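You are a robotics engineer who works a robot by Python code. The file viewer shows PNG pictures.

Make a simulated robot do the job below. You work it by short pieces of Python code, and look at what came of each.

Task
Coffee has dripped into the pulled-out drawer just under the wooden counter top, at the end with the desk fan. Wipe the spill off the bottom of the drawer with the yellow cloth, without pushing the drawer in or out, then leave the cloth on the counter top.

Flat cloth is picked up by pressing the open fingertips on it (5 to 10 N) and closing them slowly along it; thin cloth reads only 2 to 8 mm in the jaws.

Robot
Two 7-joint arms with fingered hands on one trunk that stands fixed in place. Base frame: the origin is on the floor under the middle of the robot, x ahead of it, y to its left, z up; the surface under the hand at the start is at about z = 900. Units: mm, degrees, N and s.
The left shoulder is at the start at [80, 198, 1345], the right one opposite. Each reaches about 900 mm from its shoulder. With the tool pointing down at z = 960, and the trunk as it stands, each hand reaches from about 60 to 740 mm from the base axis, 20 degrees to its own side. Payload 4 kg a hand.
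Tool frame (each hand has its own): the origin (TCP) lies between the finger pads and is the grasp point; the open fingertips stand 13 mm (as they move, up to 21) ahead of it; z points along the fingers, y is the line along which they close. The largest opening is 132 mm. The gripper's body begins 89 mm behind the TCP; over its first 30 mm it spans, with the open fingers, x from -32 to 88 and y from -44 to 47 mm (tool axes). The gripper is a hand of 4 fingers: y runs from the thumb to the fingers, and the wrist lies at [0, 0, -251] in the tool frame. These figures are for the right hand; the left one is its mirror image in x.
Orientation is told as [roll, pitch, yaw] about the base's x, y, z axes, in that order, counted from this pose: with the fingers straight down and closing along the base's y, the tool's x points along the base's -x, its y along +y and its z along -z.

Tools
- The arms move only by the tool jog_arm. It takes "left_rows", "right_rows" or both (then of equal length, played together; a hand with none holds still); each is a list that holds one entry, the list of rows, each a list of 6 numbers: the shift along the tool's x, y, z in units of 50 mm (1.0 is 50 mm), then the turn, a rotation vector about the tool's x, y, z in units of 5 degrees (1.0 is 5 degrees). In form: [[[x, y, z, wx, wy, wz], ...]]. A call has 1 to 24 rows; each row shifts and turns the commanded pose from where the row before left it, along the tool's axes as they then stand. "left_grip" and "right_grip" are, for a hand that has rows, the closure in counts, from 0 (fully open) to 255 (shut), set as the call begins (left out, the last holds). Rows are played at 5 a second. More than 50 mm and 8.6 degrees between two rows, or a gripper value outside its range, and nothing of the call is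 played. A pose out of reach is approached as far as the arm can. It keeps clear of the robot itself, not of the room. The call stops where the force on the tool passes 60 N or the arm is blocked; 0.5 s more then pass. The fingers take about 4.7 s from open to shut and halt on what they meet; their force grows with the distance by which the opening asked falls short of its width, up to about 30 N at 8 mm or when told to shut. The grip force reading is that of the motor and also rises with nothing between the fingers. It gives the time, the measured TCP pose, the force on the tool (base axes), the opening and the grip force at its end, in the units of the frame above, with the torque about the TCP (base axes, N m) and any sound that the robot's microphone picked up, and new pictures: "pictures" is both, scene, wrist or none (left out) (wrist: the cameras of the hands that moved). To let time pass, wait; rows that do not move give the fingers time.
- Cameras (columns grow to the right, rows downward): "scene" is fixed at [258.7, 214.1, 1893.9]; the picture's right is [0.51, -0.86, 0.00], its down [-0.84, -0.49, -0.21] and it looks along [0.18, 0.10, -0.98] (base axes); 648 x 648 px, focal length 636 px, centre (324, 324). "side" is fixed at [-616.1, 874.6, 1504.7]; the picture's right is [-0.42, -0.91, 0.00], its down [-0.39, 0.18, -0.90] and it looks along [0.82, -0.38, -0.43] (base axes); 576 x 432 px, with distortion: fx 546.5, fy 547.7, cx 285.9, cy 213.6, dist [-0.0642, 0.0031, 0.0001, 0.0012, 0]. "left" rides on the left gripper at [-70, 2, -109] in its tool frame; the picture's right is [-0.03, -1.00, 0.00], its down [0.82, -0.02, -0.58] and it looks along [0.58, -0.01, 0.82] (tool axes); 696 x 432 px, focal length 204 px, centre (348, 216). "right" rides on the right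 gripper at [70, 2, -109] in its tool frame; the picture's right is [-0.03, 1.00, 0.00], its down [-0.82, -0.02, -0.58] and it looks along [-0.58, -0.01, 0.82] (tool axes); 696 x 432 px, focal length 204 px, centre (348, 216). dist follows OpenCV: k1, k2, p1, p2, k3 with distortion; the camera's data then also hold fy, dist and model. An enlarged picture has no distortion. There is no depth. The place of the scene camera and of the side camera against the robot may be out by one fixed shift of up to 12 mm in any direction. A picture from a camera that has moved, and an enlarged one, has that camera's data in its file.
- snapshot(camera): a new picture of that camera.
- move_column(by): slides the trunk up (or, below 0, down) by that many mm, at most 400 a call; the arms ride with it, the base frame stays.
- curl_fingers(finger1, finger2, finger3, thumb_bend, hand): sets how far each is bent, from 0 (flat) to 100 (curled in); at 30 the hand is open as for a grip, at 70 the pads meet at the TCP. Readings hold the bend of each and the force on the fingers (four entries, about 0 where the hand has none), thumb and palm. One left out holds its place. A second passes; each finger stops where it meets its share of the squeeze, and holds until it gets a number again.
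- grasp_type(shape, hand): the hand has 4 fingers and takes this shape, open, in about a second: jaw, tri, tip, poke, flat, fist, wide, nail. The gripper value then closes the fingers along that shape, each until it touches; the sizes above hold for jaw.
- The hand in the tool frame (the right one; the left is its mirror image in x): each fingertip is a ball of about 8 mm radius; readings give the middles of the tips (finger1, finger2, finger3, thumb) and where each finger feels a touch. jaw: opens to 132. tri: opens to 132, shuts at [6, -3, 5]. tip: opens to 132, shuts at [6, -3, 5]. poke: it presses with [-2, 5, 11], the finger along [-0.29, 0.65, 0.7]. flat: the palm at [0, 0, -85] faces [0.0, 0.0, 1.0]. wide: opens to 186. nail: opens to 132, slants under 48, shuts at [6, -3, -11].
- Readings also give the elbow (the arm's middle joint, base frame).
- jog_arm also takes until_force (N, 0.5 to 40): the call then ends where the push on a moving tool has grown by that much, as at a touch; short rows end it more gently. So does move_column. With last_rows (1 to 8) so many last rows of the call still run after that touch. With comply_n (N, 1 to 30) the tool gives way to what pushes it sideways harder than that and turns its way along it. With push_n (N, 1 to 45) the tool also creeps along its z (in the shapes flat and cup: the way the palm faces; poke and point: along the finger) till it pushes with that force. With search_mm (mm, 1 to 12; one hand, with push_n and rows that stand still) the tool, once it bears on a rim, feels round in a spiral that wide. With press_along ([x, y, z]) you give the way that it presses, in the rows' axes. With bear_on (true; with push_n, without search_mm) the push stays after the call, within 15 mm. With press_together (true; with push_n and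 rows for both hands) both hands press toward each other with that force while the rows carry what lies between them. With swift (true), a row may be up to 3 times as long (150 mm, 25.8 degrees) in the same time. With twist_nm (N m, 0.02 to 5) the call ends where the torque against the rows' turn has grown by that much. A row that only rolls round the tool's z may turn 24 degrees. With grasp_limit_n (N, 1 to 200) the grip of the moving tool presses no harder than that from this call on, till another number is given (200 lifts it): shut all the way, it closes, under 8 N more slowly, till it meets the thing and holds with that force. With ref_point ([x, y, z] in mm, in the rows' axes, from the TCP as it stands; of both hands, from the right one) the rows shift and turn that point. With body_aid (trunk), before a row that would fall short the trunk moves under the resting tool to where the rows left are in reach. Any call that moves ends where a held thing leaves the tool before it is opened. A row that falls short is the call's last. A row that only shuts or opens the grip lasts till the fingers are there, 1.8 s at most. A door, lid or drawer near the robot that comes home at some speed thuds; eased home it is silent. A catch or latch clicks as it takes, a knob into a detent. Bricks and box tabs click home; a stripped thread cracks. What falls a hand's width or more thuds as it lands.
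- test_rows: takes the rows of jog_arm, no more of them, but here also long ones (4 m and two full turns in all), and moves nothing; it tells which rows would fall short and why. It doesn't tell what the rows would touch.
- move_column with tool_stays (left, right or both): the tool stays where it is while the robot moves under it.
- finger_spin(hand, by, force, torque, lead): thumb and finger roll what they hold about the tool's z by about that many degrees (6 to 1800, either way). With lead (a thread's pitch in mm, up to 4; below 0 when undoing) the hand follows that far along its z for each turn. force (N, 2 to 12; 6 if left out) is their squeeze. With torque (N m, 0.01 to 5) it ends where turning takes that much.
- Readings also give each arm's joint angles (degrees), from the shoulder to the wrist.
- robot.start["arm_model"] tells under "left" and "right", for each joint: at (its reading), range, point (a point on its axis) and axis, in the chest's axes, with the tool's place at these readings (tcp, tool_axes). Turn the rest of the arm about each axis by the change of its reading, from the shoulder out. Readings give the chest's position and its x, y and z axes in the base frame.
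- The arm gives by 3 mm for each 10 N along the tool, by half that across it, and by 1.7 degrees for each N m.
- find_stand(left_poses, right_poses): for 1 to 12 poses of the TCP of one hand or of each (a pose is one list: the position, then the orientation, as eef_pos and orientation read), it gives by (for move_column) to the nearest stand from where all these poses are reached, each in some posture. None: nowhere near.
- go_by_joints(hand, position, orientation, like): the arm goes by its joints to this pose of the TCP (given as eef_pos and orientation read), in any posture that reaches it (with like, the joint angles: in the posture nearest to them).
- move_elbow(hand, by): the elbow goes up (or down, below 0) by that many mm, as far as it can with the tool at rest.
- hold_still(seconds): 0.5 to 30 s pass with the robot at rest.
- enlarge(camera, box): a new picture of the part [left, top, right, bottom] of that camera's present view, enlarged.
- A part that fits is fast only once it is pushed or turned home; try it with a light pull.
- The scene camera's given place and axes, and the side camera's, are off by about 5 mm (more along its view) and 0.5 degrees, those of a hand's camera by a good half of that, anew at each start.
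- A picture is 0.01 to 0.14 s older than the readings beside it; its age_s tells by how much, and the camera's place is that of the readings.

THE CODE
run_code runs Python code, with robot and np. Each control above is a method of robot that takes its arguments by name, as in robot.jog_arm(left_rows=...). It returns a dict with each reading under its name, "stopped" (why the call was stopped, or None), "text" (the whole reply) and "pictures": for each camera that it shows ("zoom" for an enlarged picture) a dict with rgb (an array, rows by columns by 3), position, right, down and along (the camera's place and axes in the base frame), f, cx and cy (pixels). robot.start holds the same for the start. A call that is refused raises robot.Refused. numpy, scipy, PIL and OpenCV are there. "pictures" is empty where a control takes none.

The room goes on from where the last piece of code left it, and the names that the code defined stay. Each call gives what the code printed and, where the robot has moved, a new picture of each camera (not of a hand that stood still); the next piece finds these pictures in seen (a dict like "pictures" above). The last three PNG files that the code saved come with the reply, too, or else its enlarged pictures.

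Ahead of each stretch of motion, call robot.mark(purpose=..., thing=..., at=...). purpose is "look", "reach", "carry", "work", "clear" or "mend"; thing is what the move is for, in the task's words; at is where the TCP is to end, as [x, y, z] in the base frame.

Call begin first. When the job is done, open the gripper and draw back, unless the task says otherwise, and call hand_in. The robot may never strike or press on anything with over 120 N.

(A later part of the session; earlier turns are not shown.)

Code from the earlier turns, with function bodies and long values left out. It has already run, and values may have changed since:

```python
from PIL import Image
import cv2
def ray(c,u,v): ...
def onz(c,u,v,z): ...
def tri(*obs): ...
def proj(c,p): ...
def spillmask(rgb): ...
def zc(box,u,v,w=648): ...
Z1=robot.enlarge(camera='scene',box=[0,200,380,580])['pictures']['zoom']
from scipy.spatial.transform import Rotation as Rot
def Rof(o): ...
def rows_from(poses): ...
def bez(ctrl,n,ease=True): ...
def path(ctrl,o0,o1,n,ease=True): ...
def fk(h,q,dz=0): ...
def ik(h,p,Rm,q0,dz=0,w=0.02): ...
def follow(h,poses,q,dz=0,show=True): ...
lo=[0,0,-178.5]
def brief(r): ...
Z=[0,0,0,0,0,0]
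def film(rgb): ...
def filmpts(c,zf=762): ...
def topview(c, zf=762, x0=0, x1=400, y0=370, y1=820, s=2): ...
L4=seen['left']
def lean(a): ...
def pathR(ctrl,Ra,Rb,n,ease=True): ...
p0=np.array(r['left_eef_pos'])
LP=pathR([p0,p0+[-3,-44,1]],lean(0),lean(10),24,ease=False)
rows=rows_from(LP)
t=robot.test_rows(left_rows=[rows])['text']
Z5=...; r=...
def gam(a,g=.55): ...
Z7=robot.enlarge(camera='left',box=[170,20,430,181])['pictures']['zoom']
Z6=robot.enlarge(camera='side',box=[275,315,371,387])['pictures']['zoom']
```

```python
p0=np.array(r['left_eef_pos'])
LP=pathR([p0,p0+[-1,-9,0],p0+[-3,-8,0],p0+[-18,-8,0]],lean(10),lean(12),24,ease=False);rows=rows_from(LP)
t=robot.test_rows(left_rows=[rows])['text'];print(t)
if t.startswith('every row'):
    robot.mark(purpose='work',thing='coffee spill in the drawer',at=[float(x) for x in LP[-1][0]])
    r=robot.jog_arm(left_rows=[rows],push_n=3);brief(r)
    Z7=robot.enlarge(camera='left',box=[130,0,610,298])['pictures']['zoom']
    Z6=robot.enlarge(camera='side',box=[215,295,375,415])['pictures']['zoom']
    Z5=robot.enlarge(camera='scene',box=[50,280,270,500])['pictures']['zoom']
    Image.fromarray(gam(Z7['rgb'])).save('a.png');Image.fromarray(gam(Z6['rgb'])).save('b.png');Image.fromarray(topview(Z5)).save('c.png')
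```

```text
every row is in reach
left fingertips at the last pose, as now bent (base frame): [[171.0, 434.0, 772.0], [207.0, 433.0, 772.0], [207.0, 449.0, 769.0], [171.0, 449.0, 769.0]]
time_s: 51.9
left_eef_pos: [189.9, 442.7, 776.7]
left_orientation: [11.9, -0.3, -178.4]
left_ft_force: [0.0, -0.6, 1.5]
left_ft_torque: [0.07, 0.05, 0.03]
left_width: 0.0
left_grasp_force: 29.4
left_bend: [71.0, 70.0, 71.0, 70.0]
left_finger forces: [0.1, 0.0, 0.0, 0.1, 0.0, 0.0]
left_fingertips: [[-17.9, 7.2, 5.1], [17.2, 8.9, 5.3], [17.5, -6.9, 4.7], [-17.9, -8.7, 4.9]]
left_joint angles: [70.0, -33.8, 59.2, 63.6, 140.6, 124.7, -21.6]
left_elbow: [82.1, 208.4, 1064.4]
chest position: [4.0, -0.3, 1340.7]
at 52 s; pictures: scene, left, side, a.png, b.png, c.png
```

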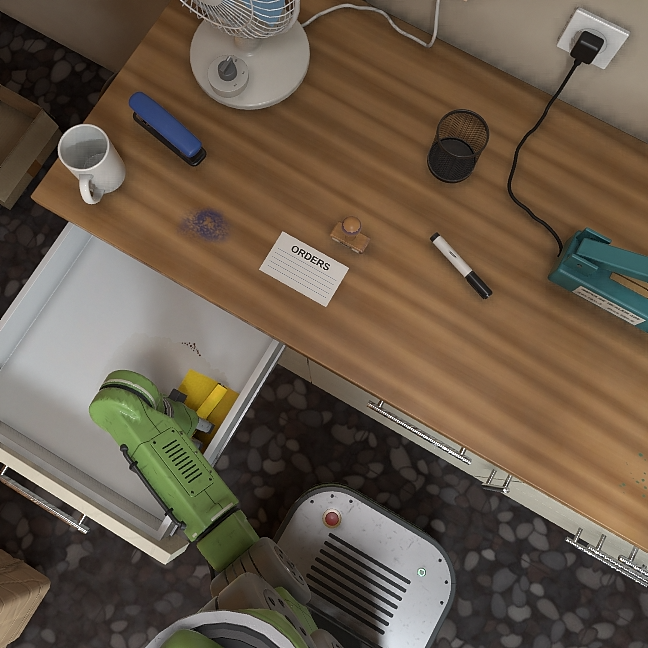

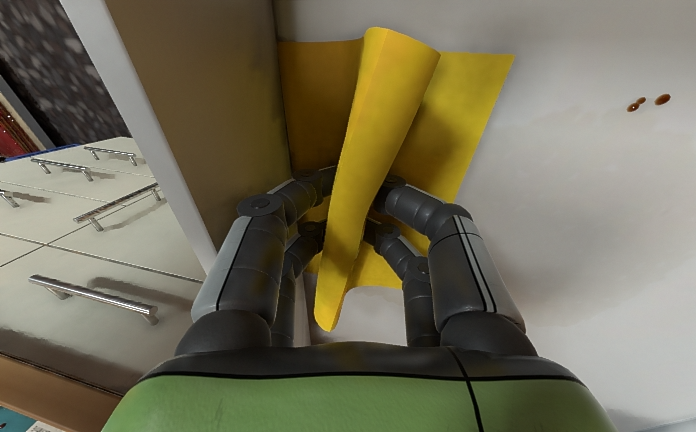

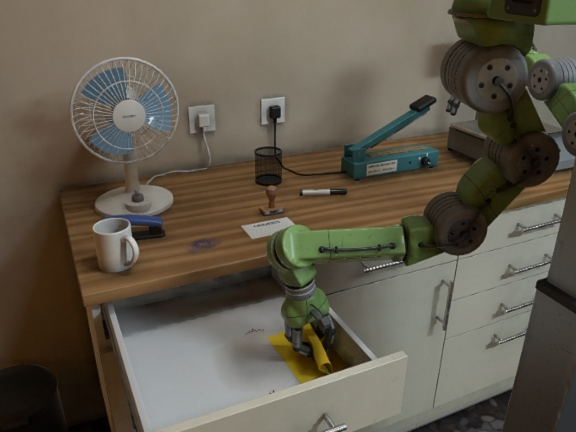

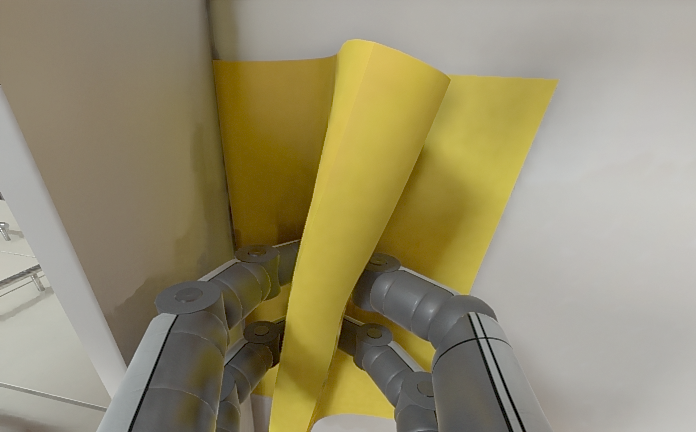

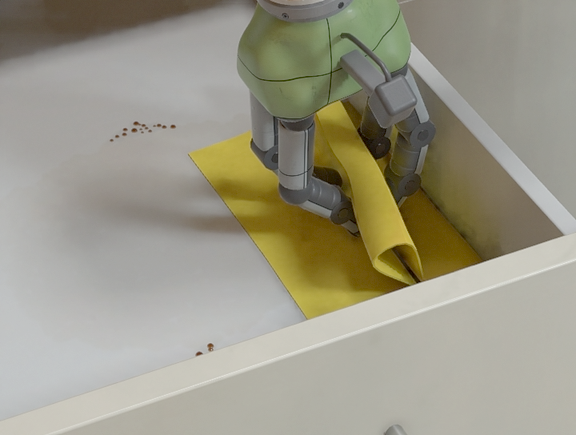

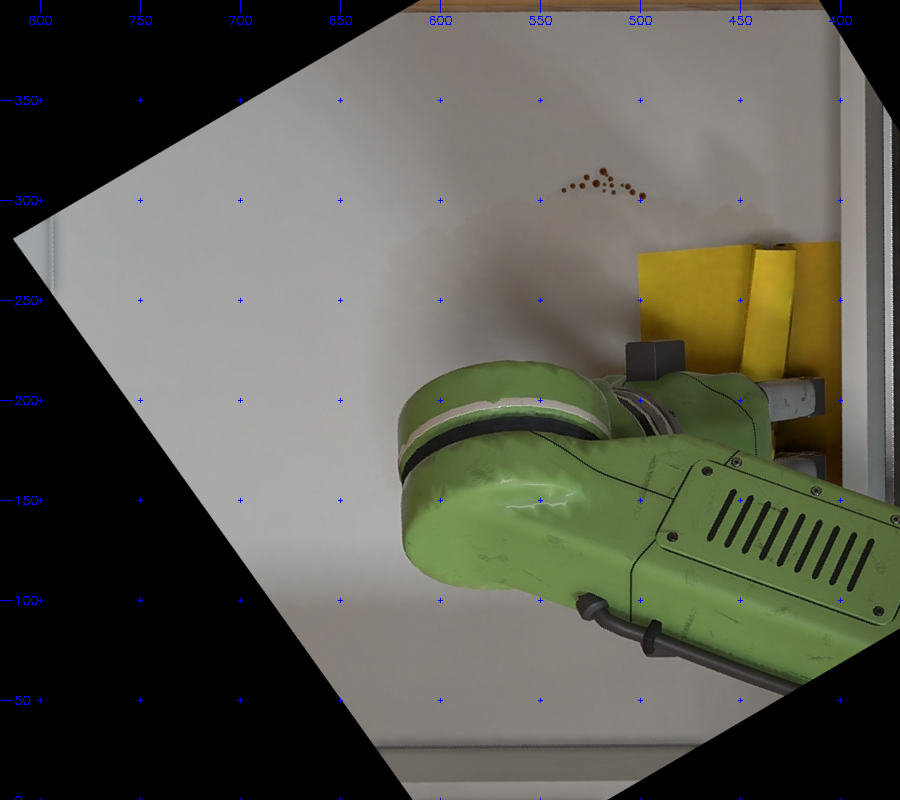

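```python
def looks():
    global Z7,Z6,Z5
    Z7=robot.snapshot(camera='left')['pictures']['left']
    Z6=robot.enlarge(camera='side',box=[175,275,385,432])['pictures']['zoom']
    Z5=robot.enlarge(camera='scene',box=[40,270,290,520])['pictures']['zoom']
    Image.fromarray(gam(Z7['rgb'],.7)).save('a.png');Image.fromarray(gam(Z6['rgb'])).save('b.png');Image.fromarray(topview(Z5)).save('c.png')
p0=np.array(r['left_eef_pos'])
LP=pathR([p0,[235,443,776.5],[246,450,776.3],[246,503,776]],lean(12),lean(0),24,ease=False);rows=rows_from(LP)
t=robot.test_rows(left_rows=[rows])['text'];print(t)
if t.startswith('every row'):
    robot.mark(purpose='work',thing='coffee spill in the drawer',at=[float(x) for x in LP[-1][0]])
    r=robot.jog_arm(left_rows=[rows],push_n=3);brief(r)
    looks()
```

```text
every row is in reach
left fingertips at the last pose, as now bent (base frame): [[227.0, 495.0, 771.0], [263.0, 494.0, 771.0], [263.0, 510.0, 771.0], [227.0, 510.0, 771.0]]
time_s: 57.1
left_eef_pos: [243.5, 502.9, 775.5]
left_orientation: [-0.1, 0.0, -178.3]
left_ft_force: [0.8, -1.3, 2.0]
left_ft_torque: [-0.04, 0.01, -0.01]
left_width: 0.0
left_grasp_force: 30.2
left_bend: [71.0, 70.0, 71.0, 70.0]
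left_finger forces: [0.0, 0.1, 0.0, 0.1, 0.1, 0.0]
left_fingertips: [[-17.9, 7.2, 5.1], [17.2, 8.9, 5.3], [17.5, -6.9, 4.7], [-17.9, -8.7, 4.9]]
left_joint angles: [61.8, -24.5, 51.8, 64.4, 143.7, 111.7, -6.6]
left_elbow: [99.9, 234.2, 1057.6]
chest position: [4.1, -0.2, 1340.7]
at 57 s; pictures: scene, left, side, a.png, b.png, c.png
```

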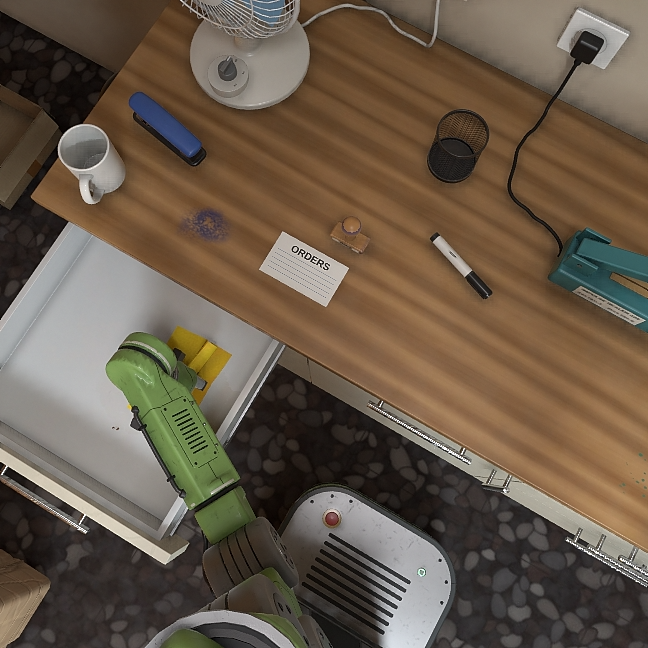

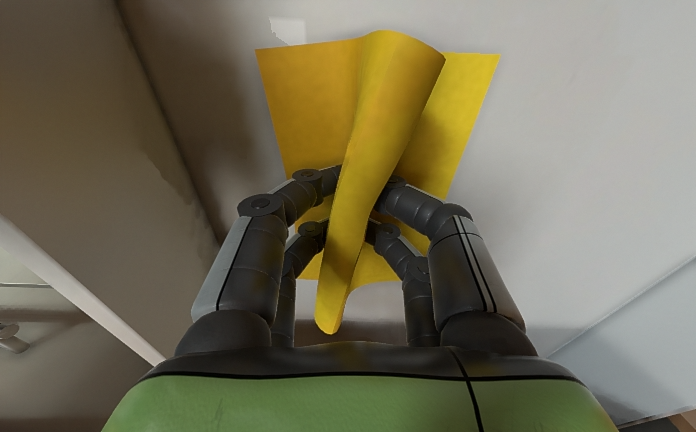

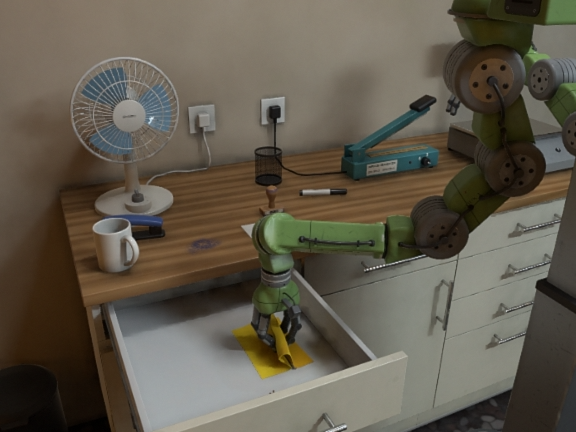

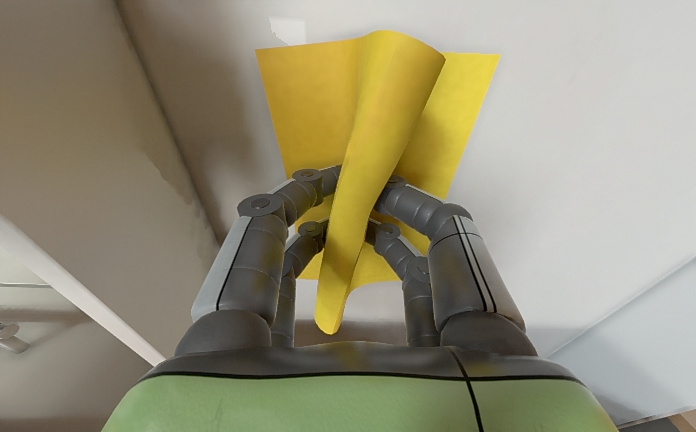

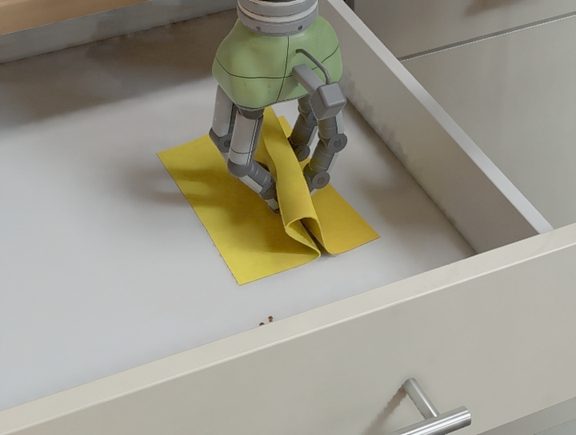

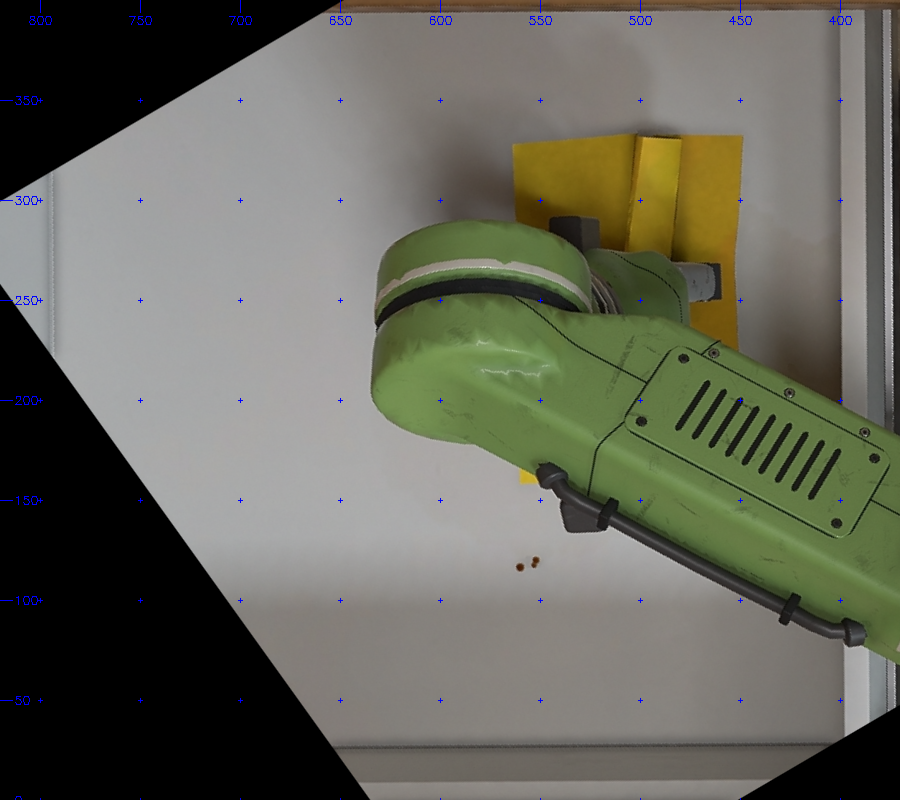

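```python
p0=np.array(r['left_eef_pos'])
LP=pathR([p0,[215,520,775.7],[176,526,775.7]],lean(0),lean(0),20,ease=False);rows=rows_from(LP)+[Z]*3
t=robot.test_rows(left_rows=[rows])['text'];print(t)
if t.startswith('every row'):
    robot.mark(purpose='work',thing='coffee spill in the drawer',at=[float(x) for x in LP[-1][0]])
    r=robot.jog_arm(left_rows=[rows],push_n=3);brief(r)
    looks()
```

```text
every row is in reach
left fingertips at the last pose, as now bent (base frame): [[160.0, 518.0, 770.0], [196.0, 517.0, 770.0], [195.0, 533.0, 770.0], [159.0, 533.0, 770.0]]
time_s: 62.0
left_eef_pos: [178.1, 523.6, 776.5]
left_orientation: [-0.1, 0.0, -178.3]
left_ft_force: [0.6, 0.1, 3.0]
left_mean force: [0.33, 0.2, 2.93]
left_ft_torque: [0.01, 0.02, 0.03]
left_width: 0.0
left_grasp_force: 30.0
left_bend: [71.0, 70.0, 71.0, 70.0]
left_finger forces: [0.1, 0.0, 0.0, 0.0, 0.0, 0.0]
left_fingertips: [[-17.9, 7.2, 5.1], [17.2, 8.9, 5.3], [17.5, -6.9, 4.7], [-17.9, -8.7, 4.9]]
left_joint angles: [73.6, -26.1, 52.9, 64.6, 143.8, 111.4, -18.3]
left_elbow: [90.8, 229.1, 1055.9]
chest position: [4.1, -0.1, 1340.7]
at 62 s; pictures: scene, left, side, a.png, b.png, c.png
```

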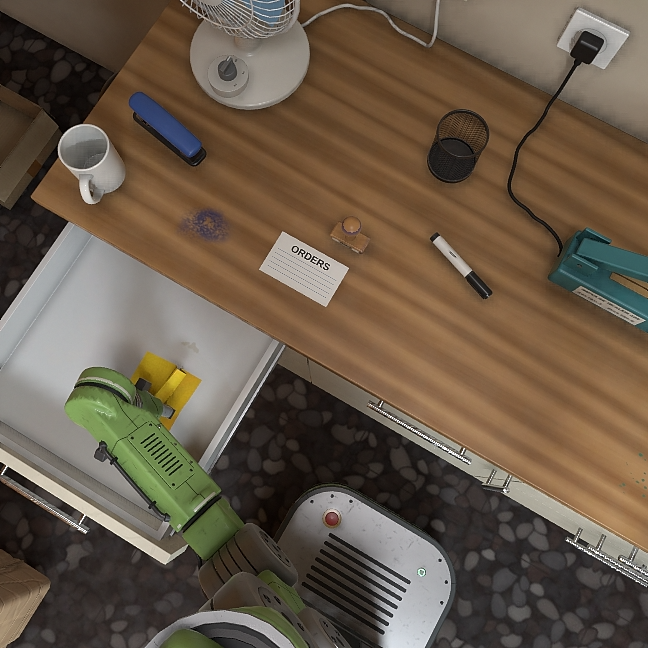

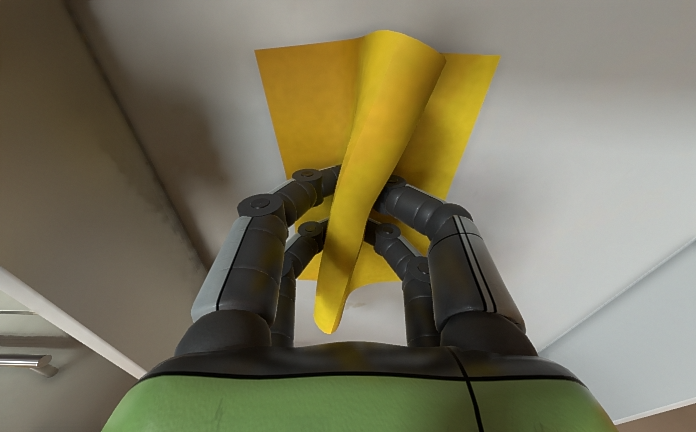

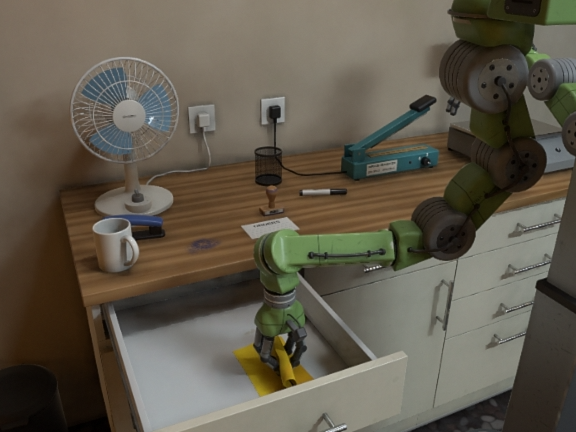

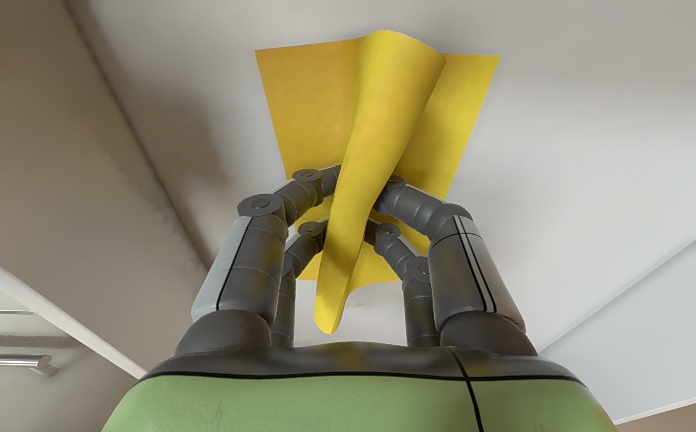

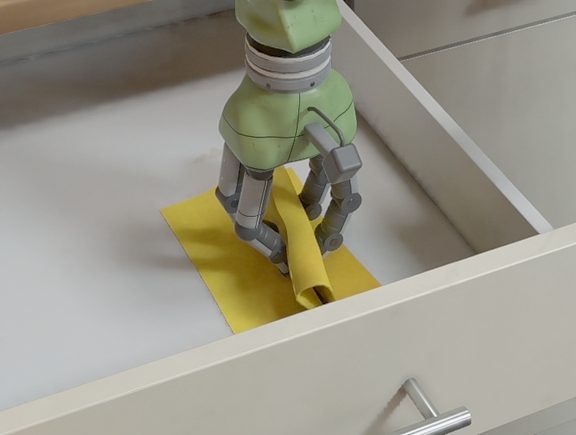

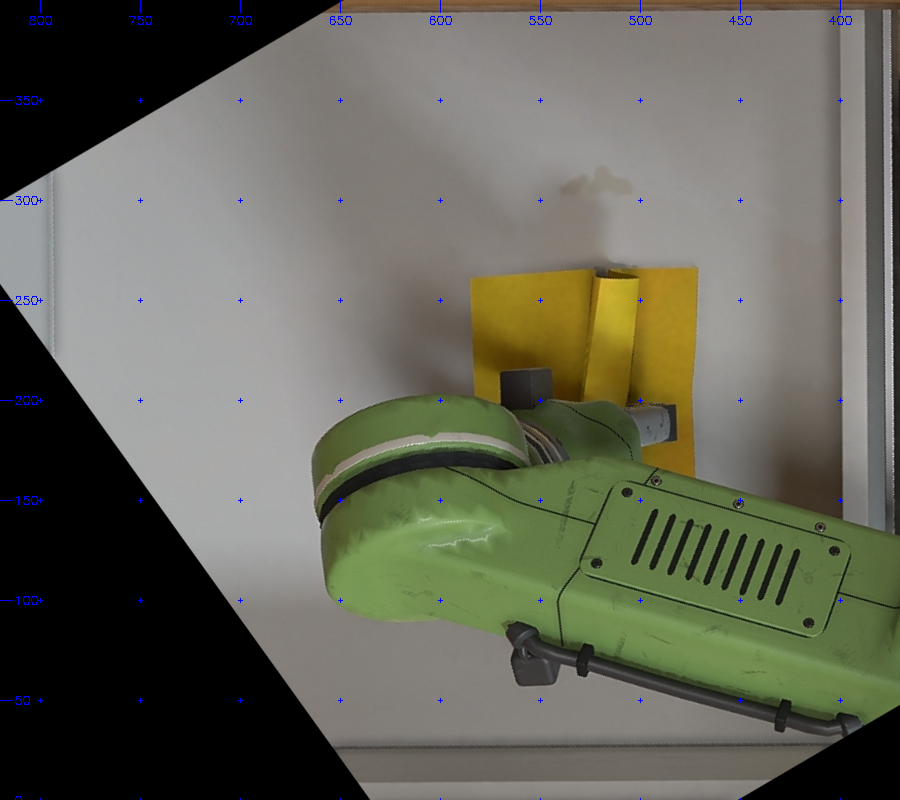

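```python
p0=np.array(r['left_eef_pos'])
LP=path([p0,p0+[0,0,90],[200,585,930],[265,590,1005]],lo,lo,14);rows=rows_from(LP)
t=robot.test_rows(left_rows=[rows])['text'];print(t)
if t.startswith('every row'):
    robot.mark(purpose='carry',thing='yellow cloth',at=[503,47,916])
    r=robot.jog_arm(left_rows=[rows]);brief(r)
    Z7=robot.enlarge(camera='left',box=[110,0,590,298])['pictures']['zoom']
    Z6=robot.enlarge(camera='side',box=[100,222,380,432])['pictures']['zoom']
    Z5=robot.enlarge(camera='scene',box=[0,220,330,550])['pictures']['zoom']
    Image.fromarray(gam(Z7['rgb'],.7)).save('a.png');Image.fromarray(gam(Z6['rgb'])).save('b.png');Image.fromarray(topview(Z5)).save('c.png')
```

```text
every row is in reach
left fingertips at the last pose, as now bent (base frame): [[246.0, 584.0, 998.0], [282.0, 583.0, 998.0], [281.0, 599.0, 998.0], [245.0, 599.0, 998.0]]
time_s: 65.2
left_eef_pos: [264.8, 592.3, 1003.6]
left_orientation: [-0.1, -0.1, -178.3]
left_ft_force: [-1.0, -0.3, -0.1]
left_ft_torque: [-0.02, 0.04, 0.02]
left_width: 0.0
left_grasp_force: 30.2
left_bend: [71.0, 70.0, 71.0, 70.0]
left_finger forces: [0.0, 0.1, 0.0, 0.1, 0.1, 0.0]
left_fingertips: [[-17.9, 7.2, 5.1], [17.2, 8.9, 5.3], [17.5, -6.9, 4.7], [-17.9, -8.7, 4.9]]
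left_joint angles: [65.1, -10.4, 83.1, 42.0, 115.7, 152.9, -37.8]
left_elbow: [139.2, 323.4, 1160.8]
chest position: [1.7, 0.8, 1341.6]
at 65 s; pictures: scene, left, side, a.png, b.png, c.png
```

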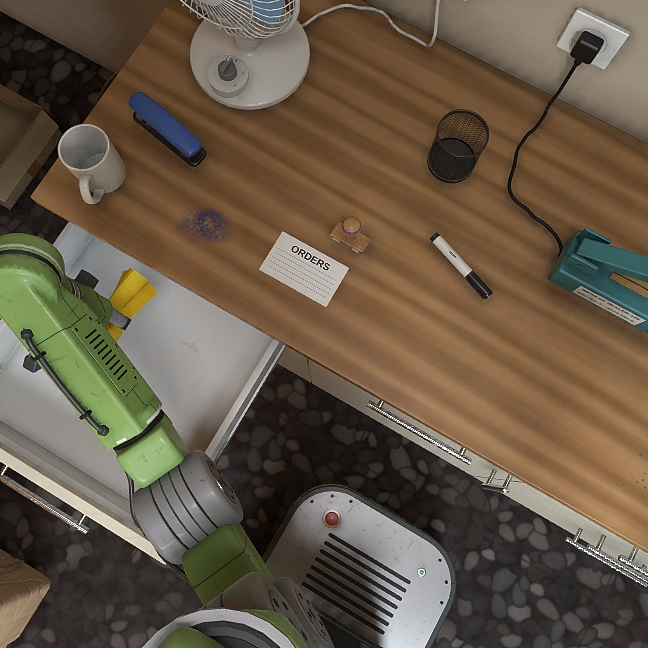

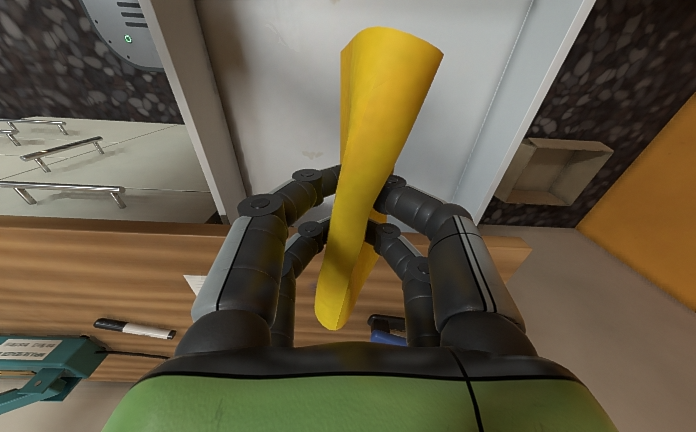

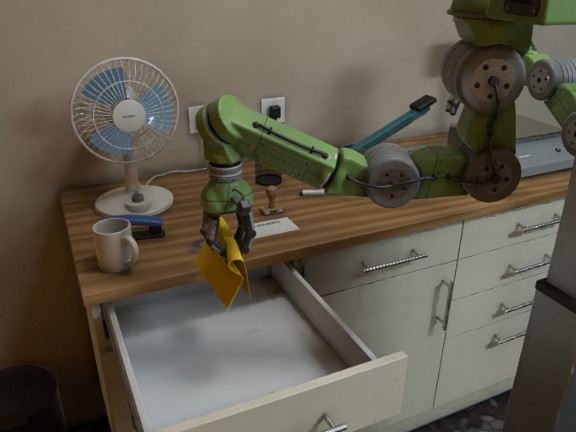

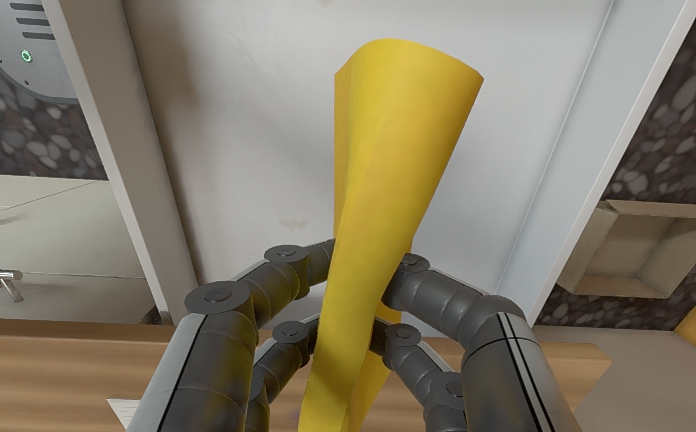

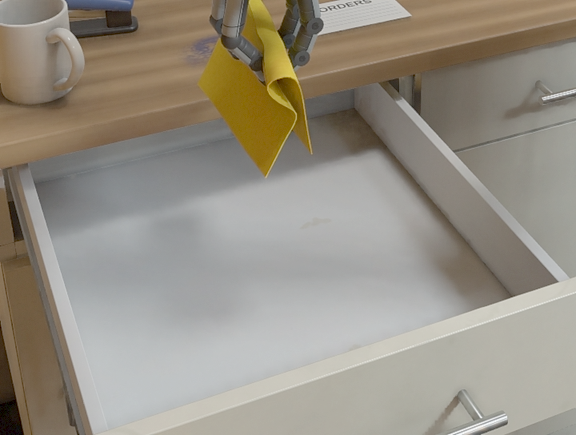

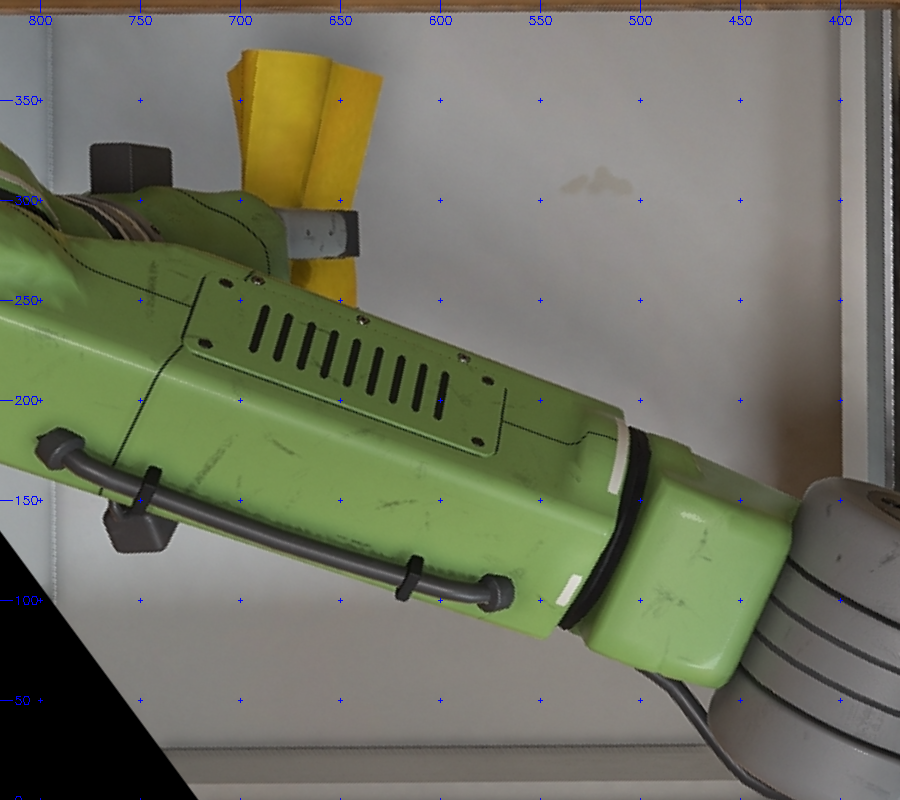

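```python
p0=np.array(r['left_eef_pos'])
LP=path([p0,[350,545,1045],[490,400,1035],[520,200,1035],[505,55,1035],[505,47,990]],lo,lo,19);rows=rows_from(LP)
for p,_ in LP[::2]: print(p.round(),round(np.hypot(p[0]-80,p[1]-198)))
t=robot.test_rows(left_rows=[rows])['text'];print(t)
if t.startswith('every row'):
    r=robot.jog_arm(left_rows=[rows]);brief(r)
    Z6=robot.enlarge(camera='side',box=[240,280,380,385])['pictures']['zoom']
    Z5=robot.enlarge(camera='scene',box=[0,220,330,550])['pictures']['zoom']
    Image.fromarray(gam(Z6['rgb'])).save('b.png');Image.fromarray(topview(Z5)).save('c.png')
```

```text
[ 265.  592. 1004.] 435
[ 295.  573. 1015.] 432
[ 349.  523. 1027.] 422
[ 395.  464. 1032.] 413
[ 433.  399. 1034.] 407
[ 463.  331. 1035.] 406
[ 485.  259. 1033.] 410
[ 499.  185. 1030.] 420
[ 506.  111. 1022.] 435
[ 505.   53. 1001.] 449
every row is in reach
left fingertips at the last pose, as now bent (base frame): [[487.0, 39.0, 984.0], [523.0, 38.0, 984.0], [522.0, 54.0, 984.0], [486.0, 54.0, 984.0]]
time_s: 69.4
left_eef_pos: [504.5, 45.2, 992.0]
left_orientation: [-0.2, 0.0, -178.3]
left_ft_force: [0.6, -0.4, 0.1]
left_ft_torque: [-0.03, -0.02, 0.05]
left_width: 0.0
left_grasp_force: 30.2
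left_bend: [71.0, 70.0, 71.0, 70.0]
left_finger forces: [0.0, 0.0, 0.0, 0.1, 0.0, 0.0]
left_fingertips: [[-17.9, 7.2, 5.1], [17.2, 8.9, 5.3], [17.5, -6.9, 4.7], [-17.9, -8.7, 4.9]]
left_joint angles: [-19.9, -6.3, 80.2, 39.1, 119.1, 148.6, 50.7]
left_elbow: [226.4, 147.5, 1156.4]
chest position: [3.4, 0.1, 1336.9]
at 69 s; pictures: scene, left, side, b.png, c.png
```

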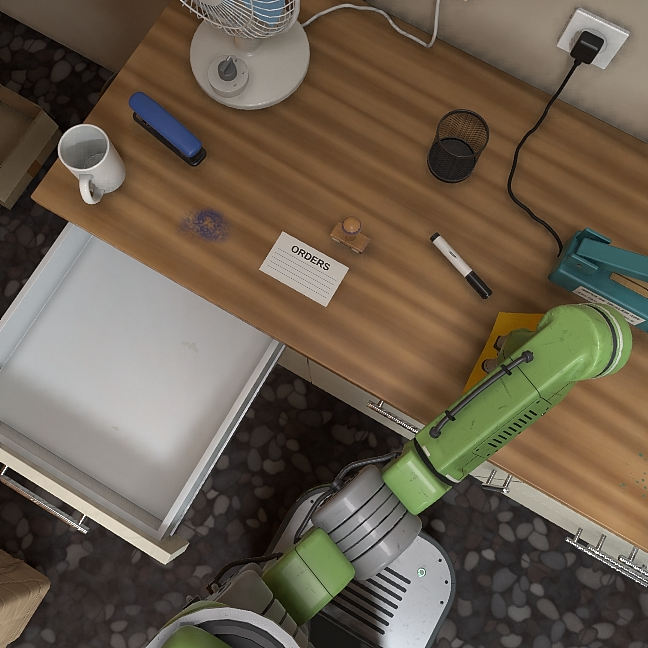

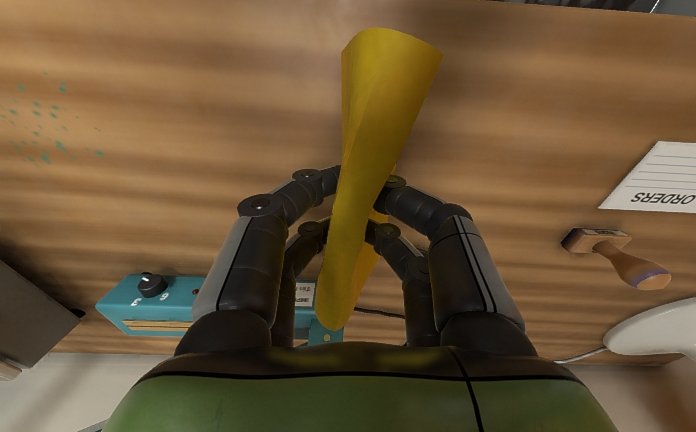

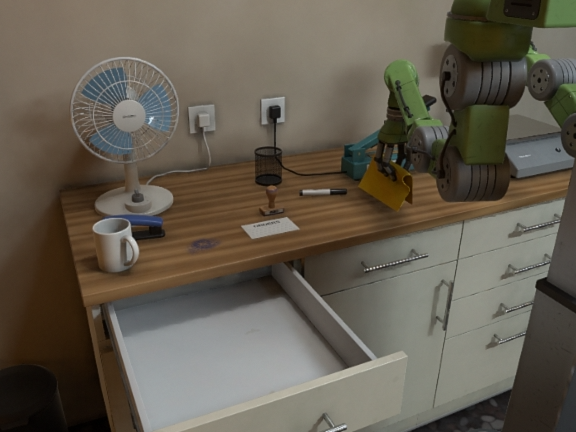

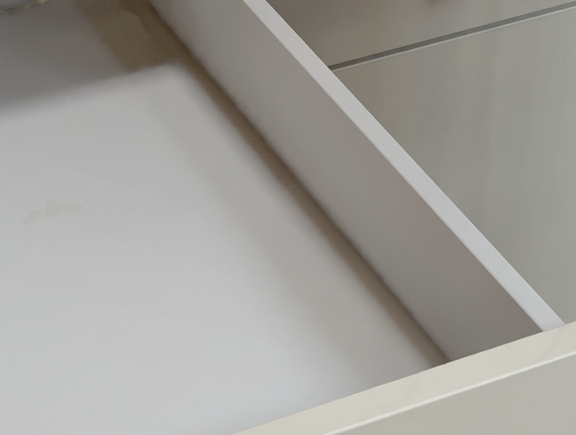

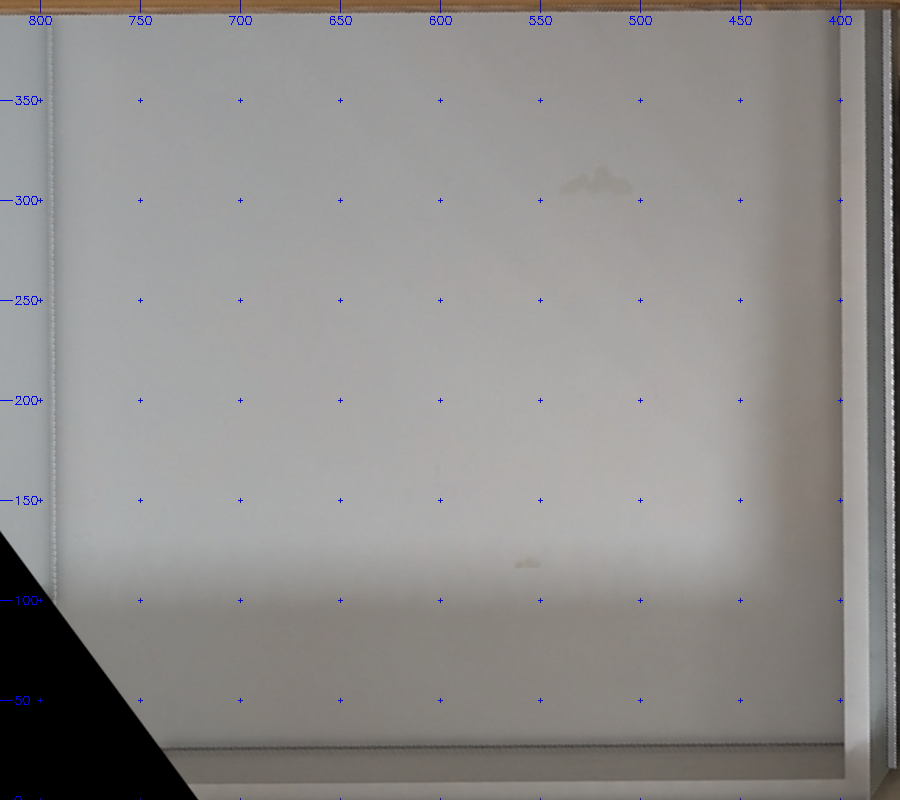

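```python
r=robot.jog_arm(left_rows=[[[0,0,.1,0,0,0]]*14+[[0,0,.04,0,0,0]]*7],until_force=3);brief(r)
```

```text
time_s: 73.5
left_eef_pos: [507.0, 43.9, 915.5]
left_orientation: [-0.1, 0.0, -178.3]
left_ft_force: [-0.2, 0.7, 2.1]
left_ft_torque: [-0.03, 0.02, 0.03]
left_width: 0.0
left_grasp_force: 29.7
left_bend: [71.0, 70.0, 71.0, 70.0]
left_finger forces: [0.0, 0.1, 0.0, 0.1, 0.0, 0.1]
left_fingertips: [[-17.9, 7.2, 5.1], [17.2, 8.9, 5.3], [17.5, -6.9, 4.7], [-17.9, -8.7, 4.9]]
left_joint angles: [-19.8, -5.2, 64.2, 47.9, 128.8, 136.1, 60.3]
left_elbow: [218.1, 147.0, 1113.0]
chest position: [2.9, -0.1, 1337.0]
stopped in row 18 (left hand): the force on the tool changed by as much as was asked; the commanded pose now lies on the row's line, as far along as the tool got
at 73 s; pictures: scene, left, side
```

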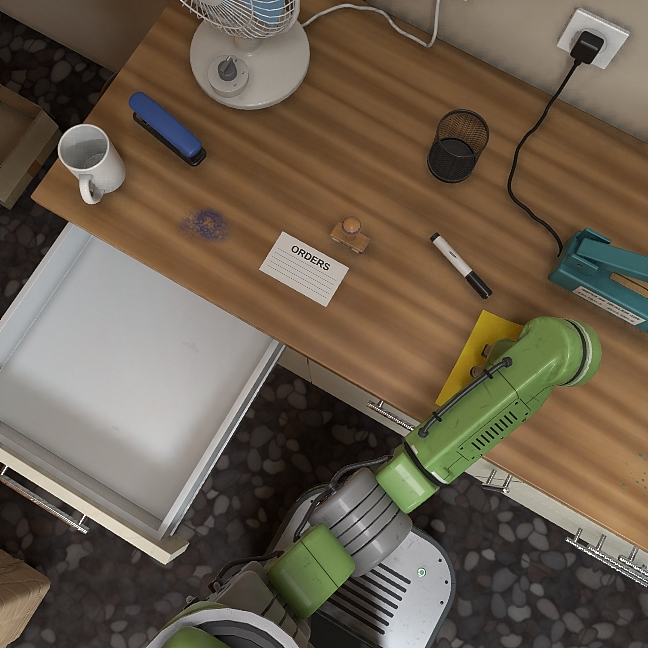

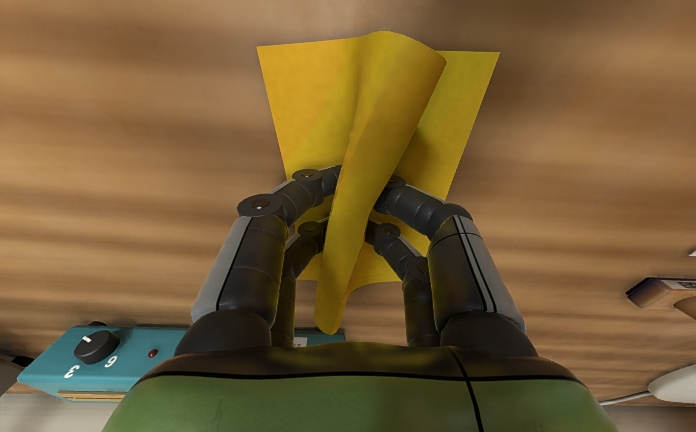

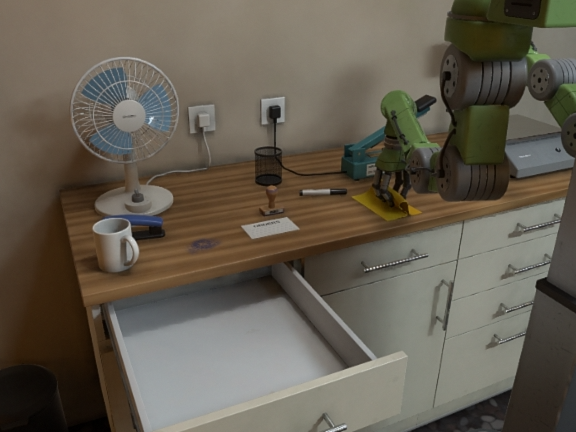

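```python
robot.mark(purpose='clear',thing='yellow cloth',at=[510,110,1035])
r=robot.jog_arm(left_rows=[[Z]*6],left_grip=45,push_n=3);brief(r)
if r['left_width']>80:
    p0=np.array(r['left_eef_pos'])
    rows=rows_from(path([p0,p0+[0,0,90],[510,110,1035]],lo,lo,9))
    t=robot.test_rows(left_rows=[rows])['text'];print(t)
    if t.startswith('every row'):
        r=robot.jog_arm(left_rows=[rows],left_grip=0);brief(r)
```

```text
time_s: 76.4
left_eef_pos: [506.0, 45.5, 914.6]
left_orientation: [0.0, 0.1, -178.3]
left_ft_force: [0.0, -0.1, 4.3]
left_mean force: [-0.09, -0.04, 3.09]
left_ft_torque: [0.04, 0.01, -0.01]
left_width: 101.9
left_grasp_force: 0.0
left_bend: [37.0, 36.0, 36.0, 41.0]
left_finger forces: [0.0, 0.0, 0.1, 0.0, 0.0, 0.0]
left_fingertips: [[-17.6, 63.3, 5.3], [18.4, 63.9, 5.1], [17.7, -63.3, 4.4], [-18.3, -60.4, 5.9]]
left_joint angles: [-19.7, -5.3, 63.9, 48.2, 129.1, 135.7, 60.5]
left_elbow: [219.7, 150.1, 1112.7]
chest position: [2.6, -1.1, 1337.3]
every row is in reach
left fingertips at the last pose, as now bent (base frame): [[492.0, 42.0, 1030.0], [528.0, 42.0, 1030.0], [525.0, 180.0, 1030.0], [489.0, 173.0, 1029.0]]
time_s: 79.4
left_eef_pos: [508.4, 112.3, 1034.1]
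left_orientation: [-0.1, 0.0, -178.3]
left_ft_force: [0.4, 0.5, 0.2]
left_ft_torque: [0.0, -0.01, -0.01]
left_width: 131.9
left_grasp_force: 0.0
left_bend: [30.0, 30.0, 30.0, 30.0]
left_finger forces: [0.0, 0.0, 0.1, 0.0, 0.0, 0.2]
left_fingertips: [[-18.1, 74.4, 5.6], [17.5, 73.3, 5.3], [18.1, -74.0, 5.3], [-18.1, -73.7, 4.7]]
left_joint angles: [-11.6, -9.6, 92.0, 33.4, 113.0, 155.9, 36.2]
left_elbow: [219.7, 167.3, 1184.7]
chest position: [3.2, 0.2, 1338.1]
at 79 s; pictures: scene, left, side
```

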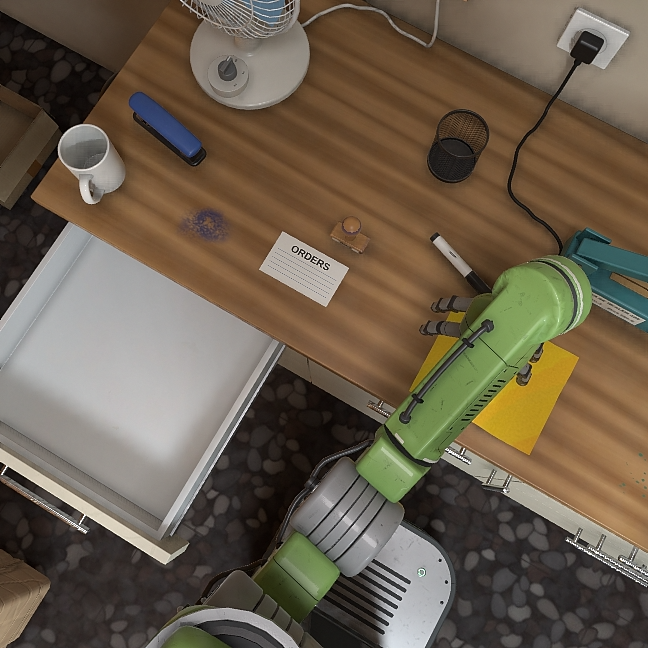

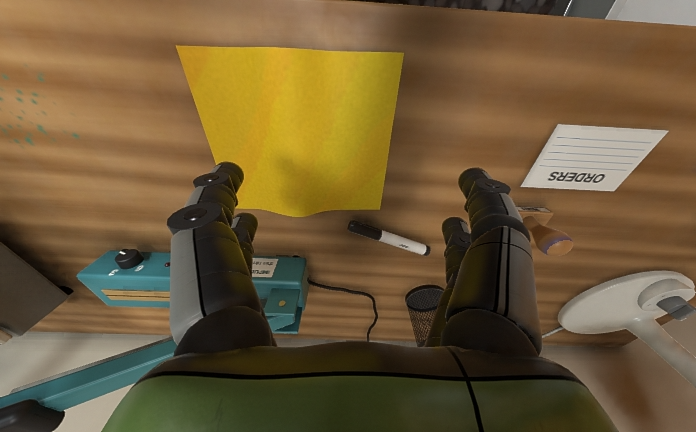

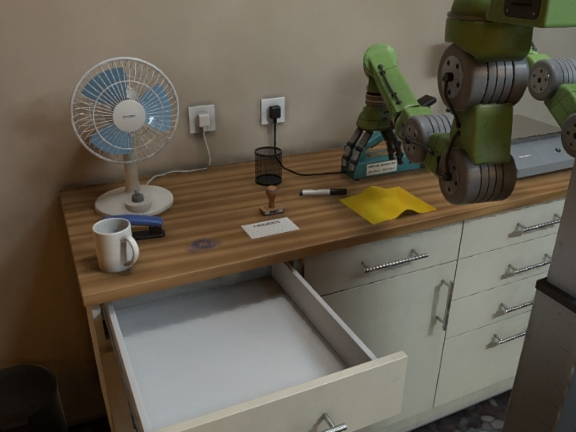

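```python
Z8=robot.enlarge(camera='scene',box=[0,200,380,580])['pictures']['zoom']
g=lambda c:cv2.cvtColor(np.ascontiguousarray(c['rgb'][470:600,20:200]),cv2.COLOR_RGB2GRAY).astype('f4')
print('drawer front shift, px (about 1 mm each)',cv2.phaseCorrelate(g(Z1),g(Z8)))
Image.fromarray(np.hstack([Z1['rgb'],Z8['rgb']])).save('cmp.png')
```

```text
drawer front shift, px (about 1 mm each) ((-0.05457816171259822, 0.4752798226715669), 0.9865973768508974)
at 79 s; pictures: cmp.png
```

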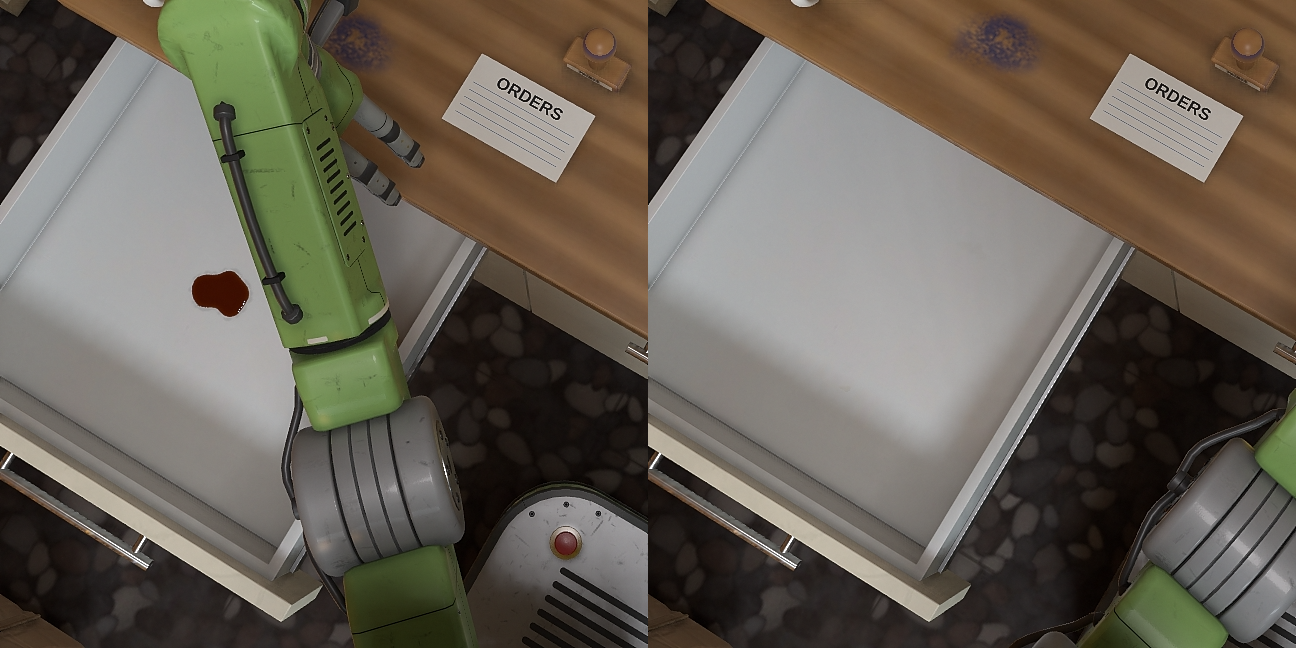

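Request:
hand_in()

```text
Handed in.
```

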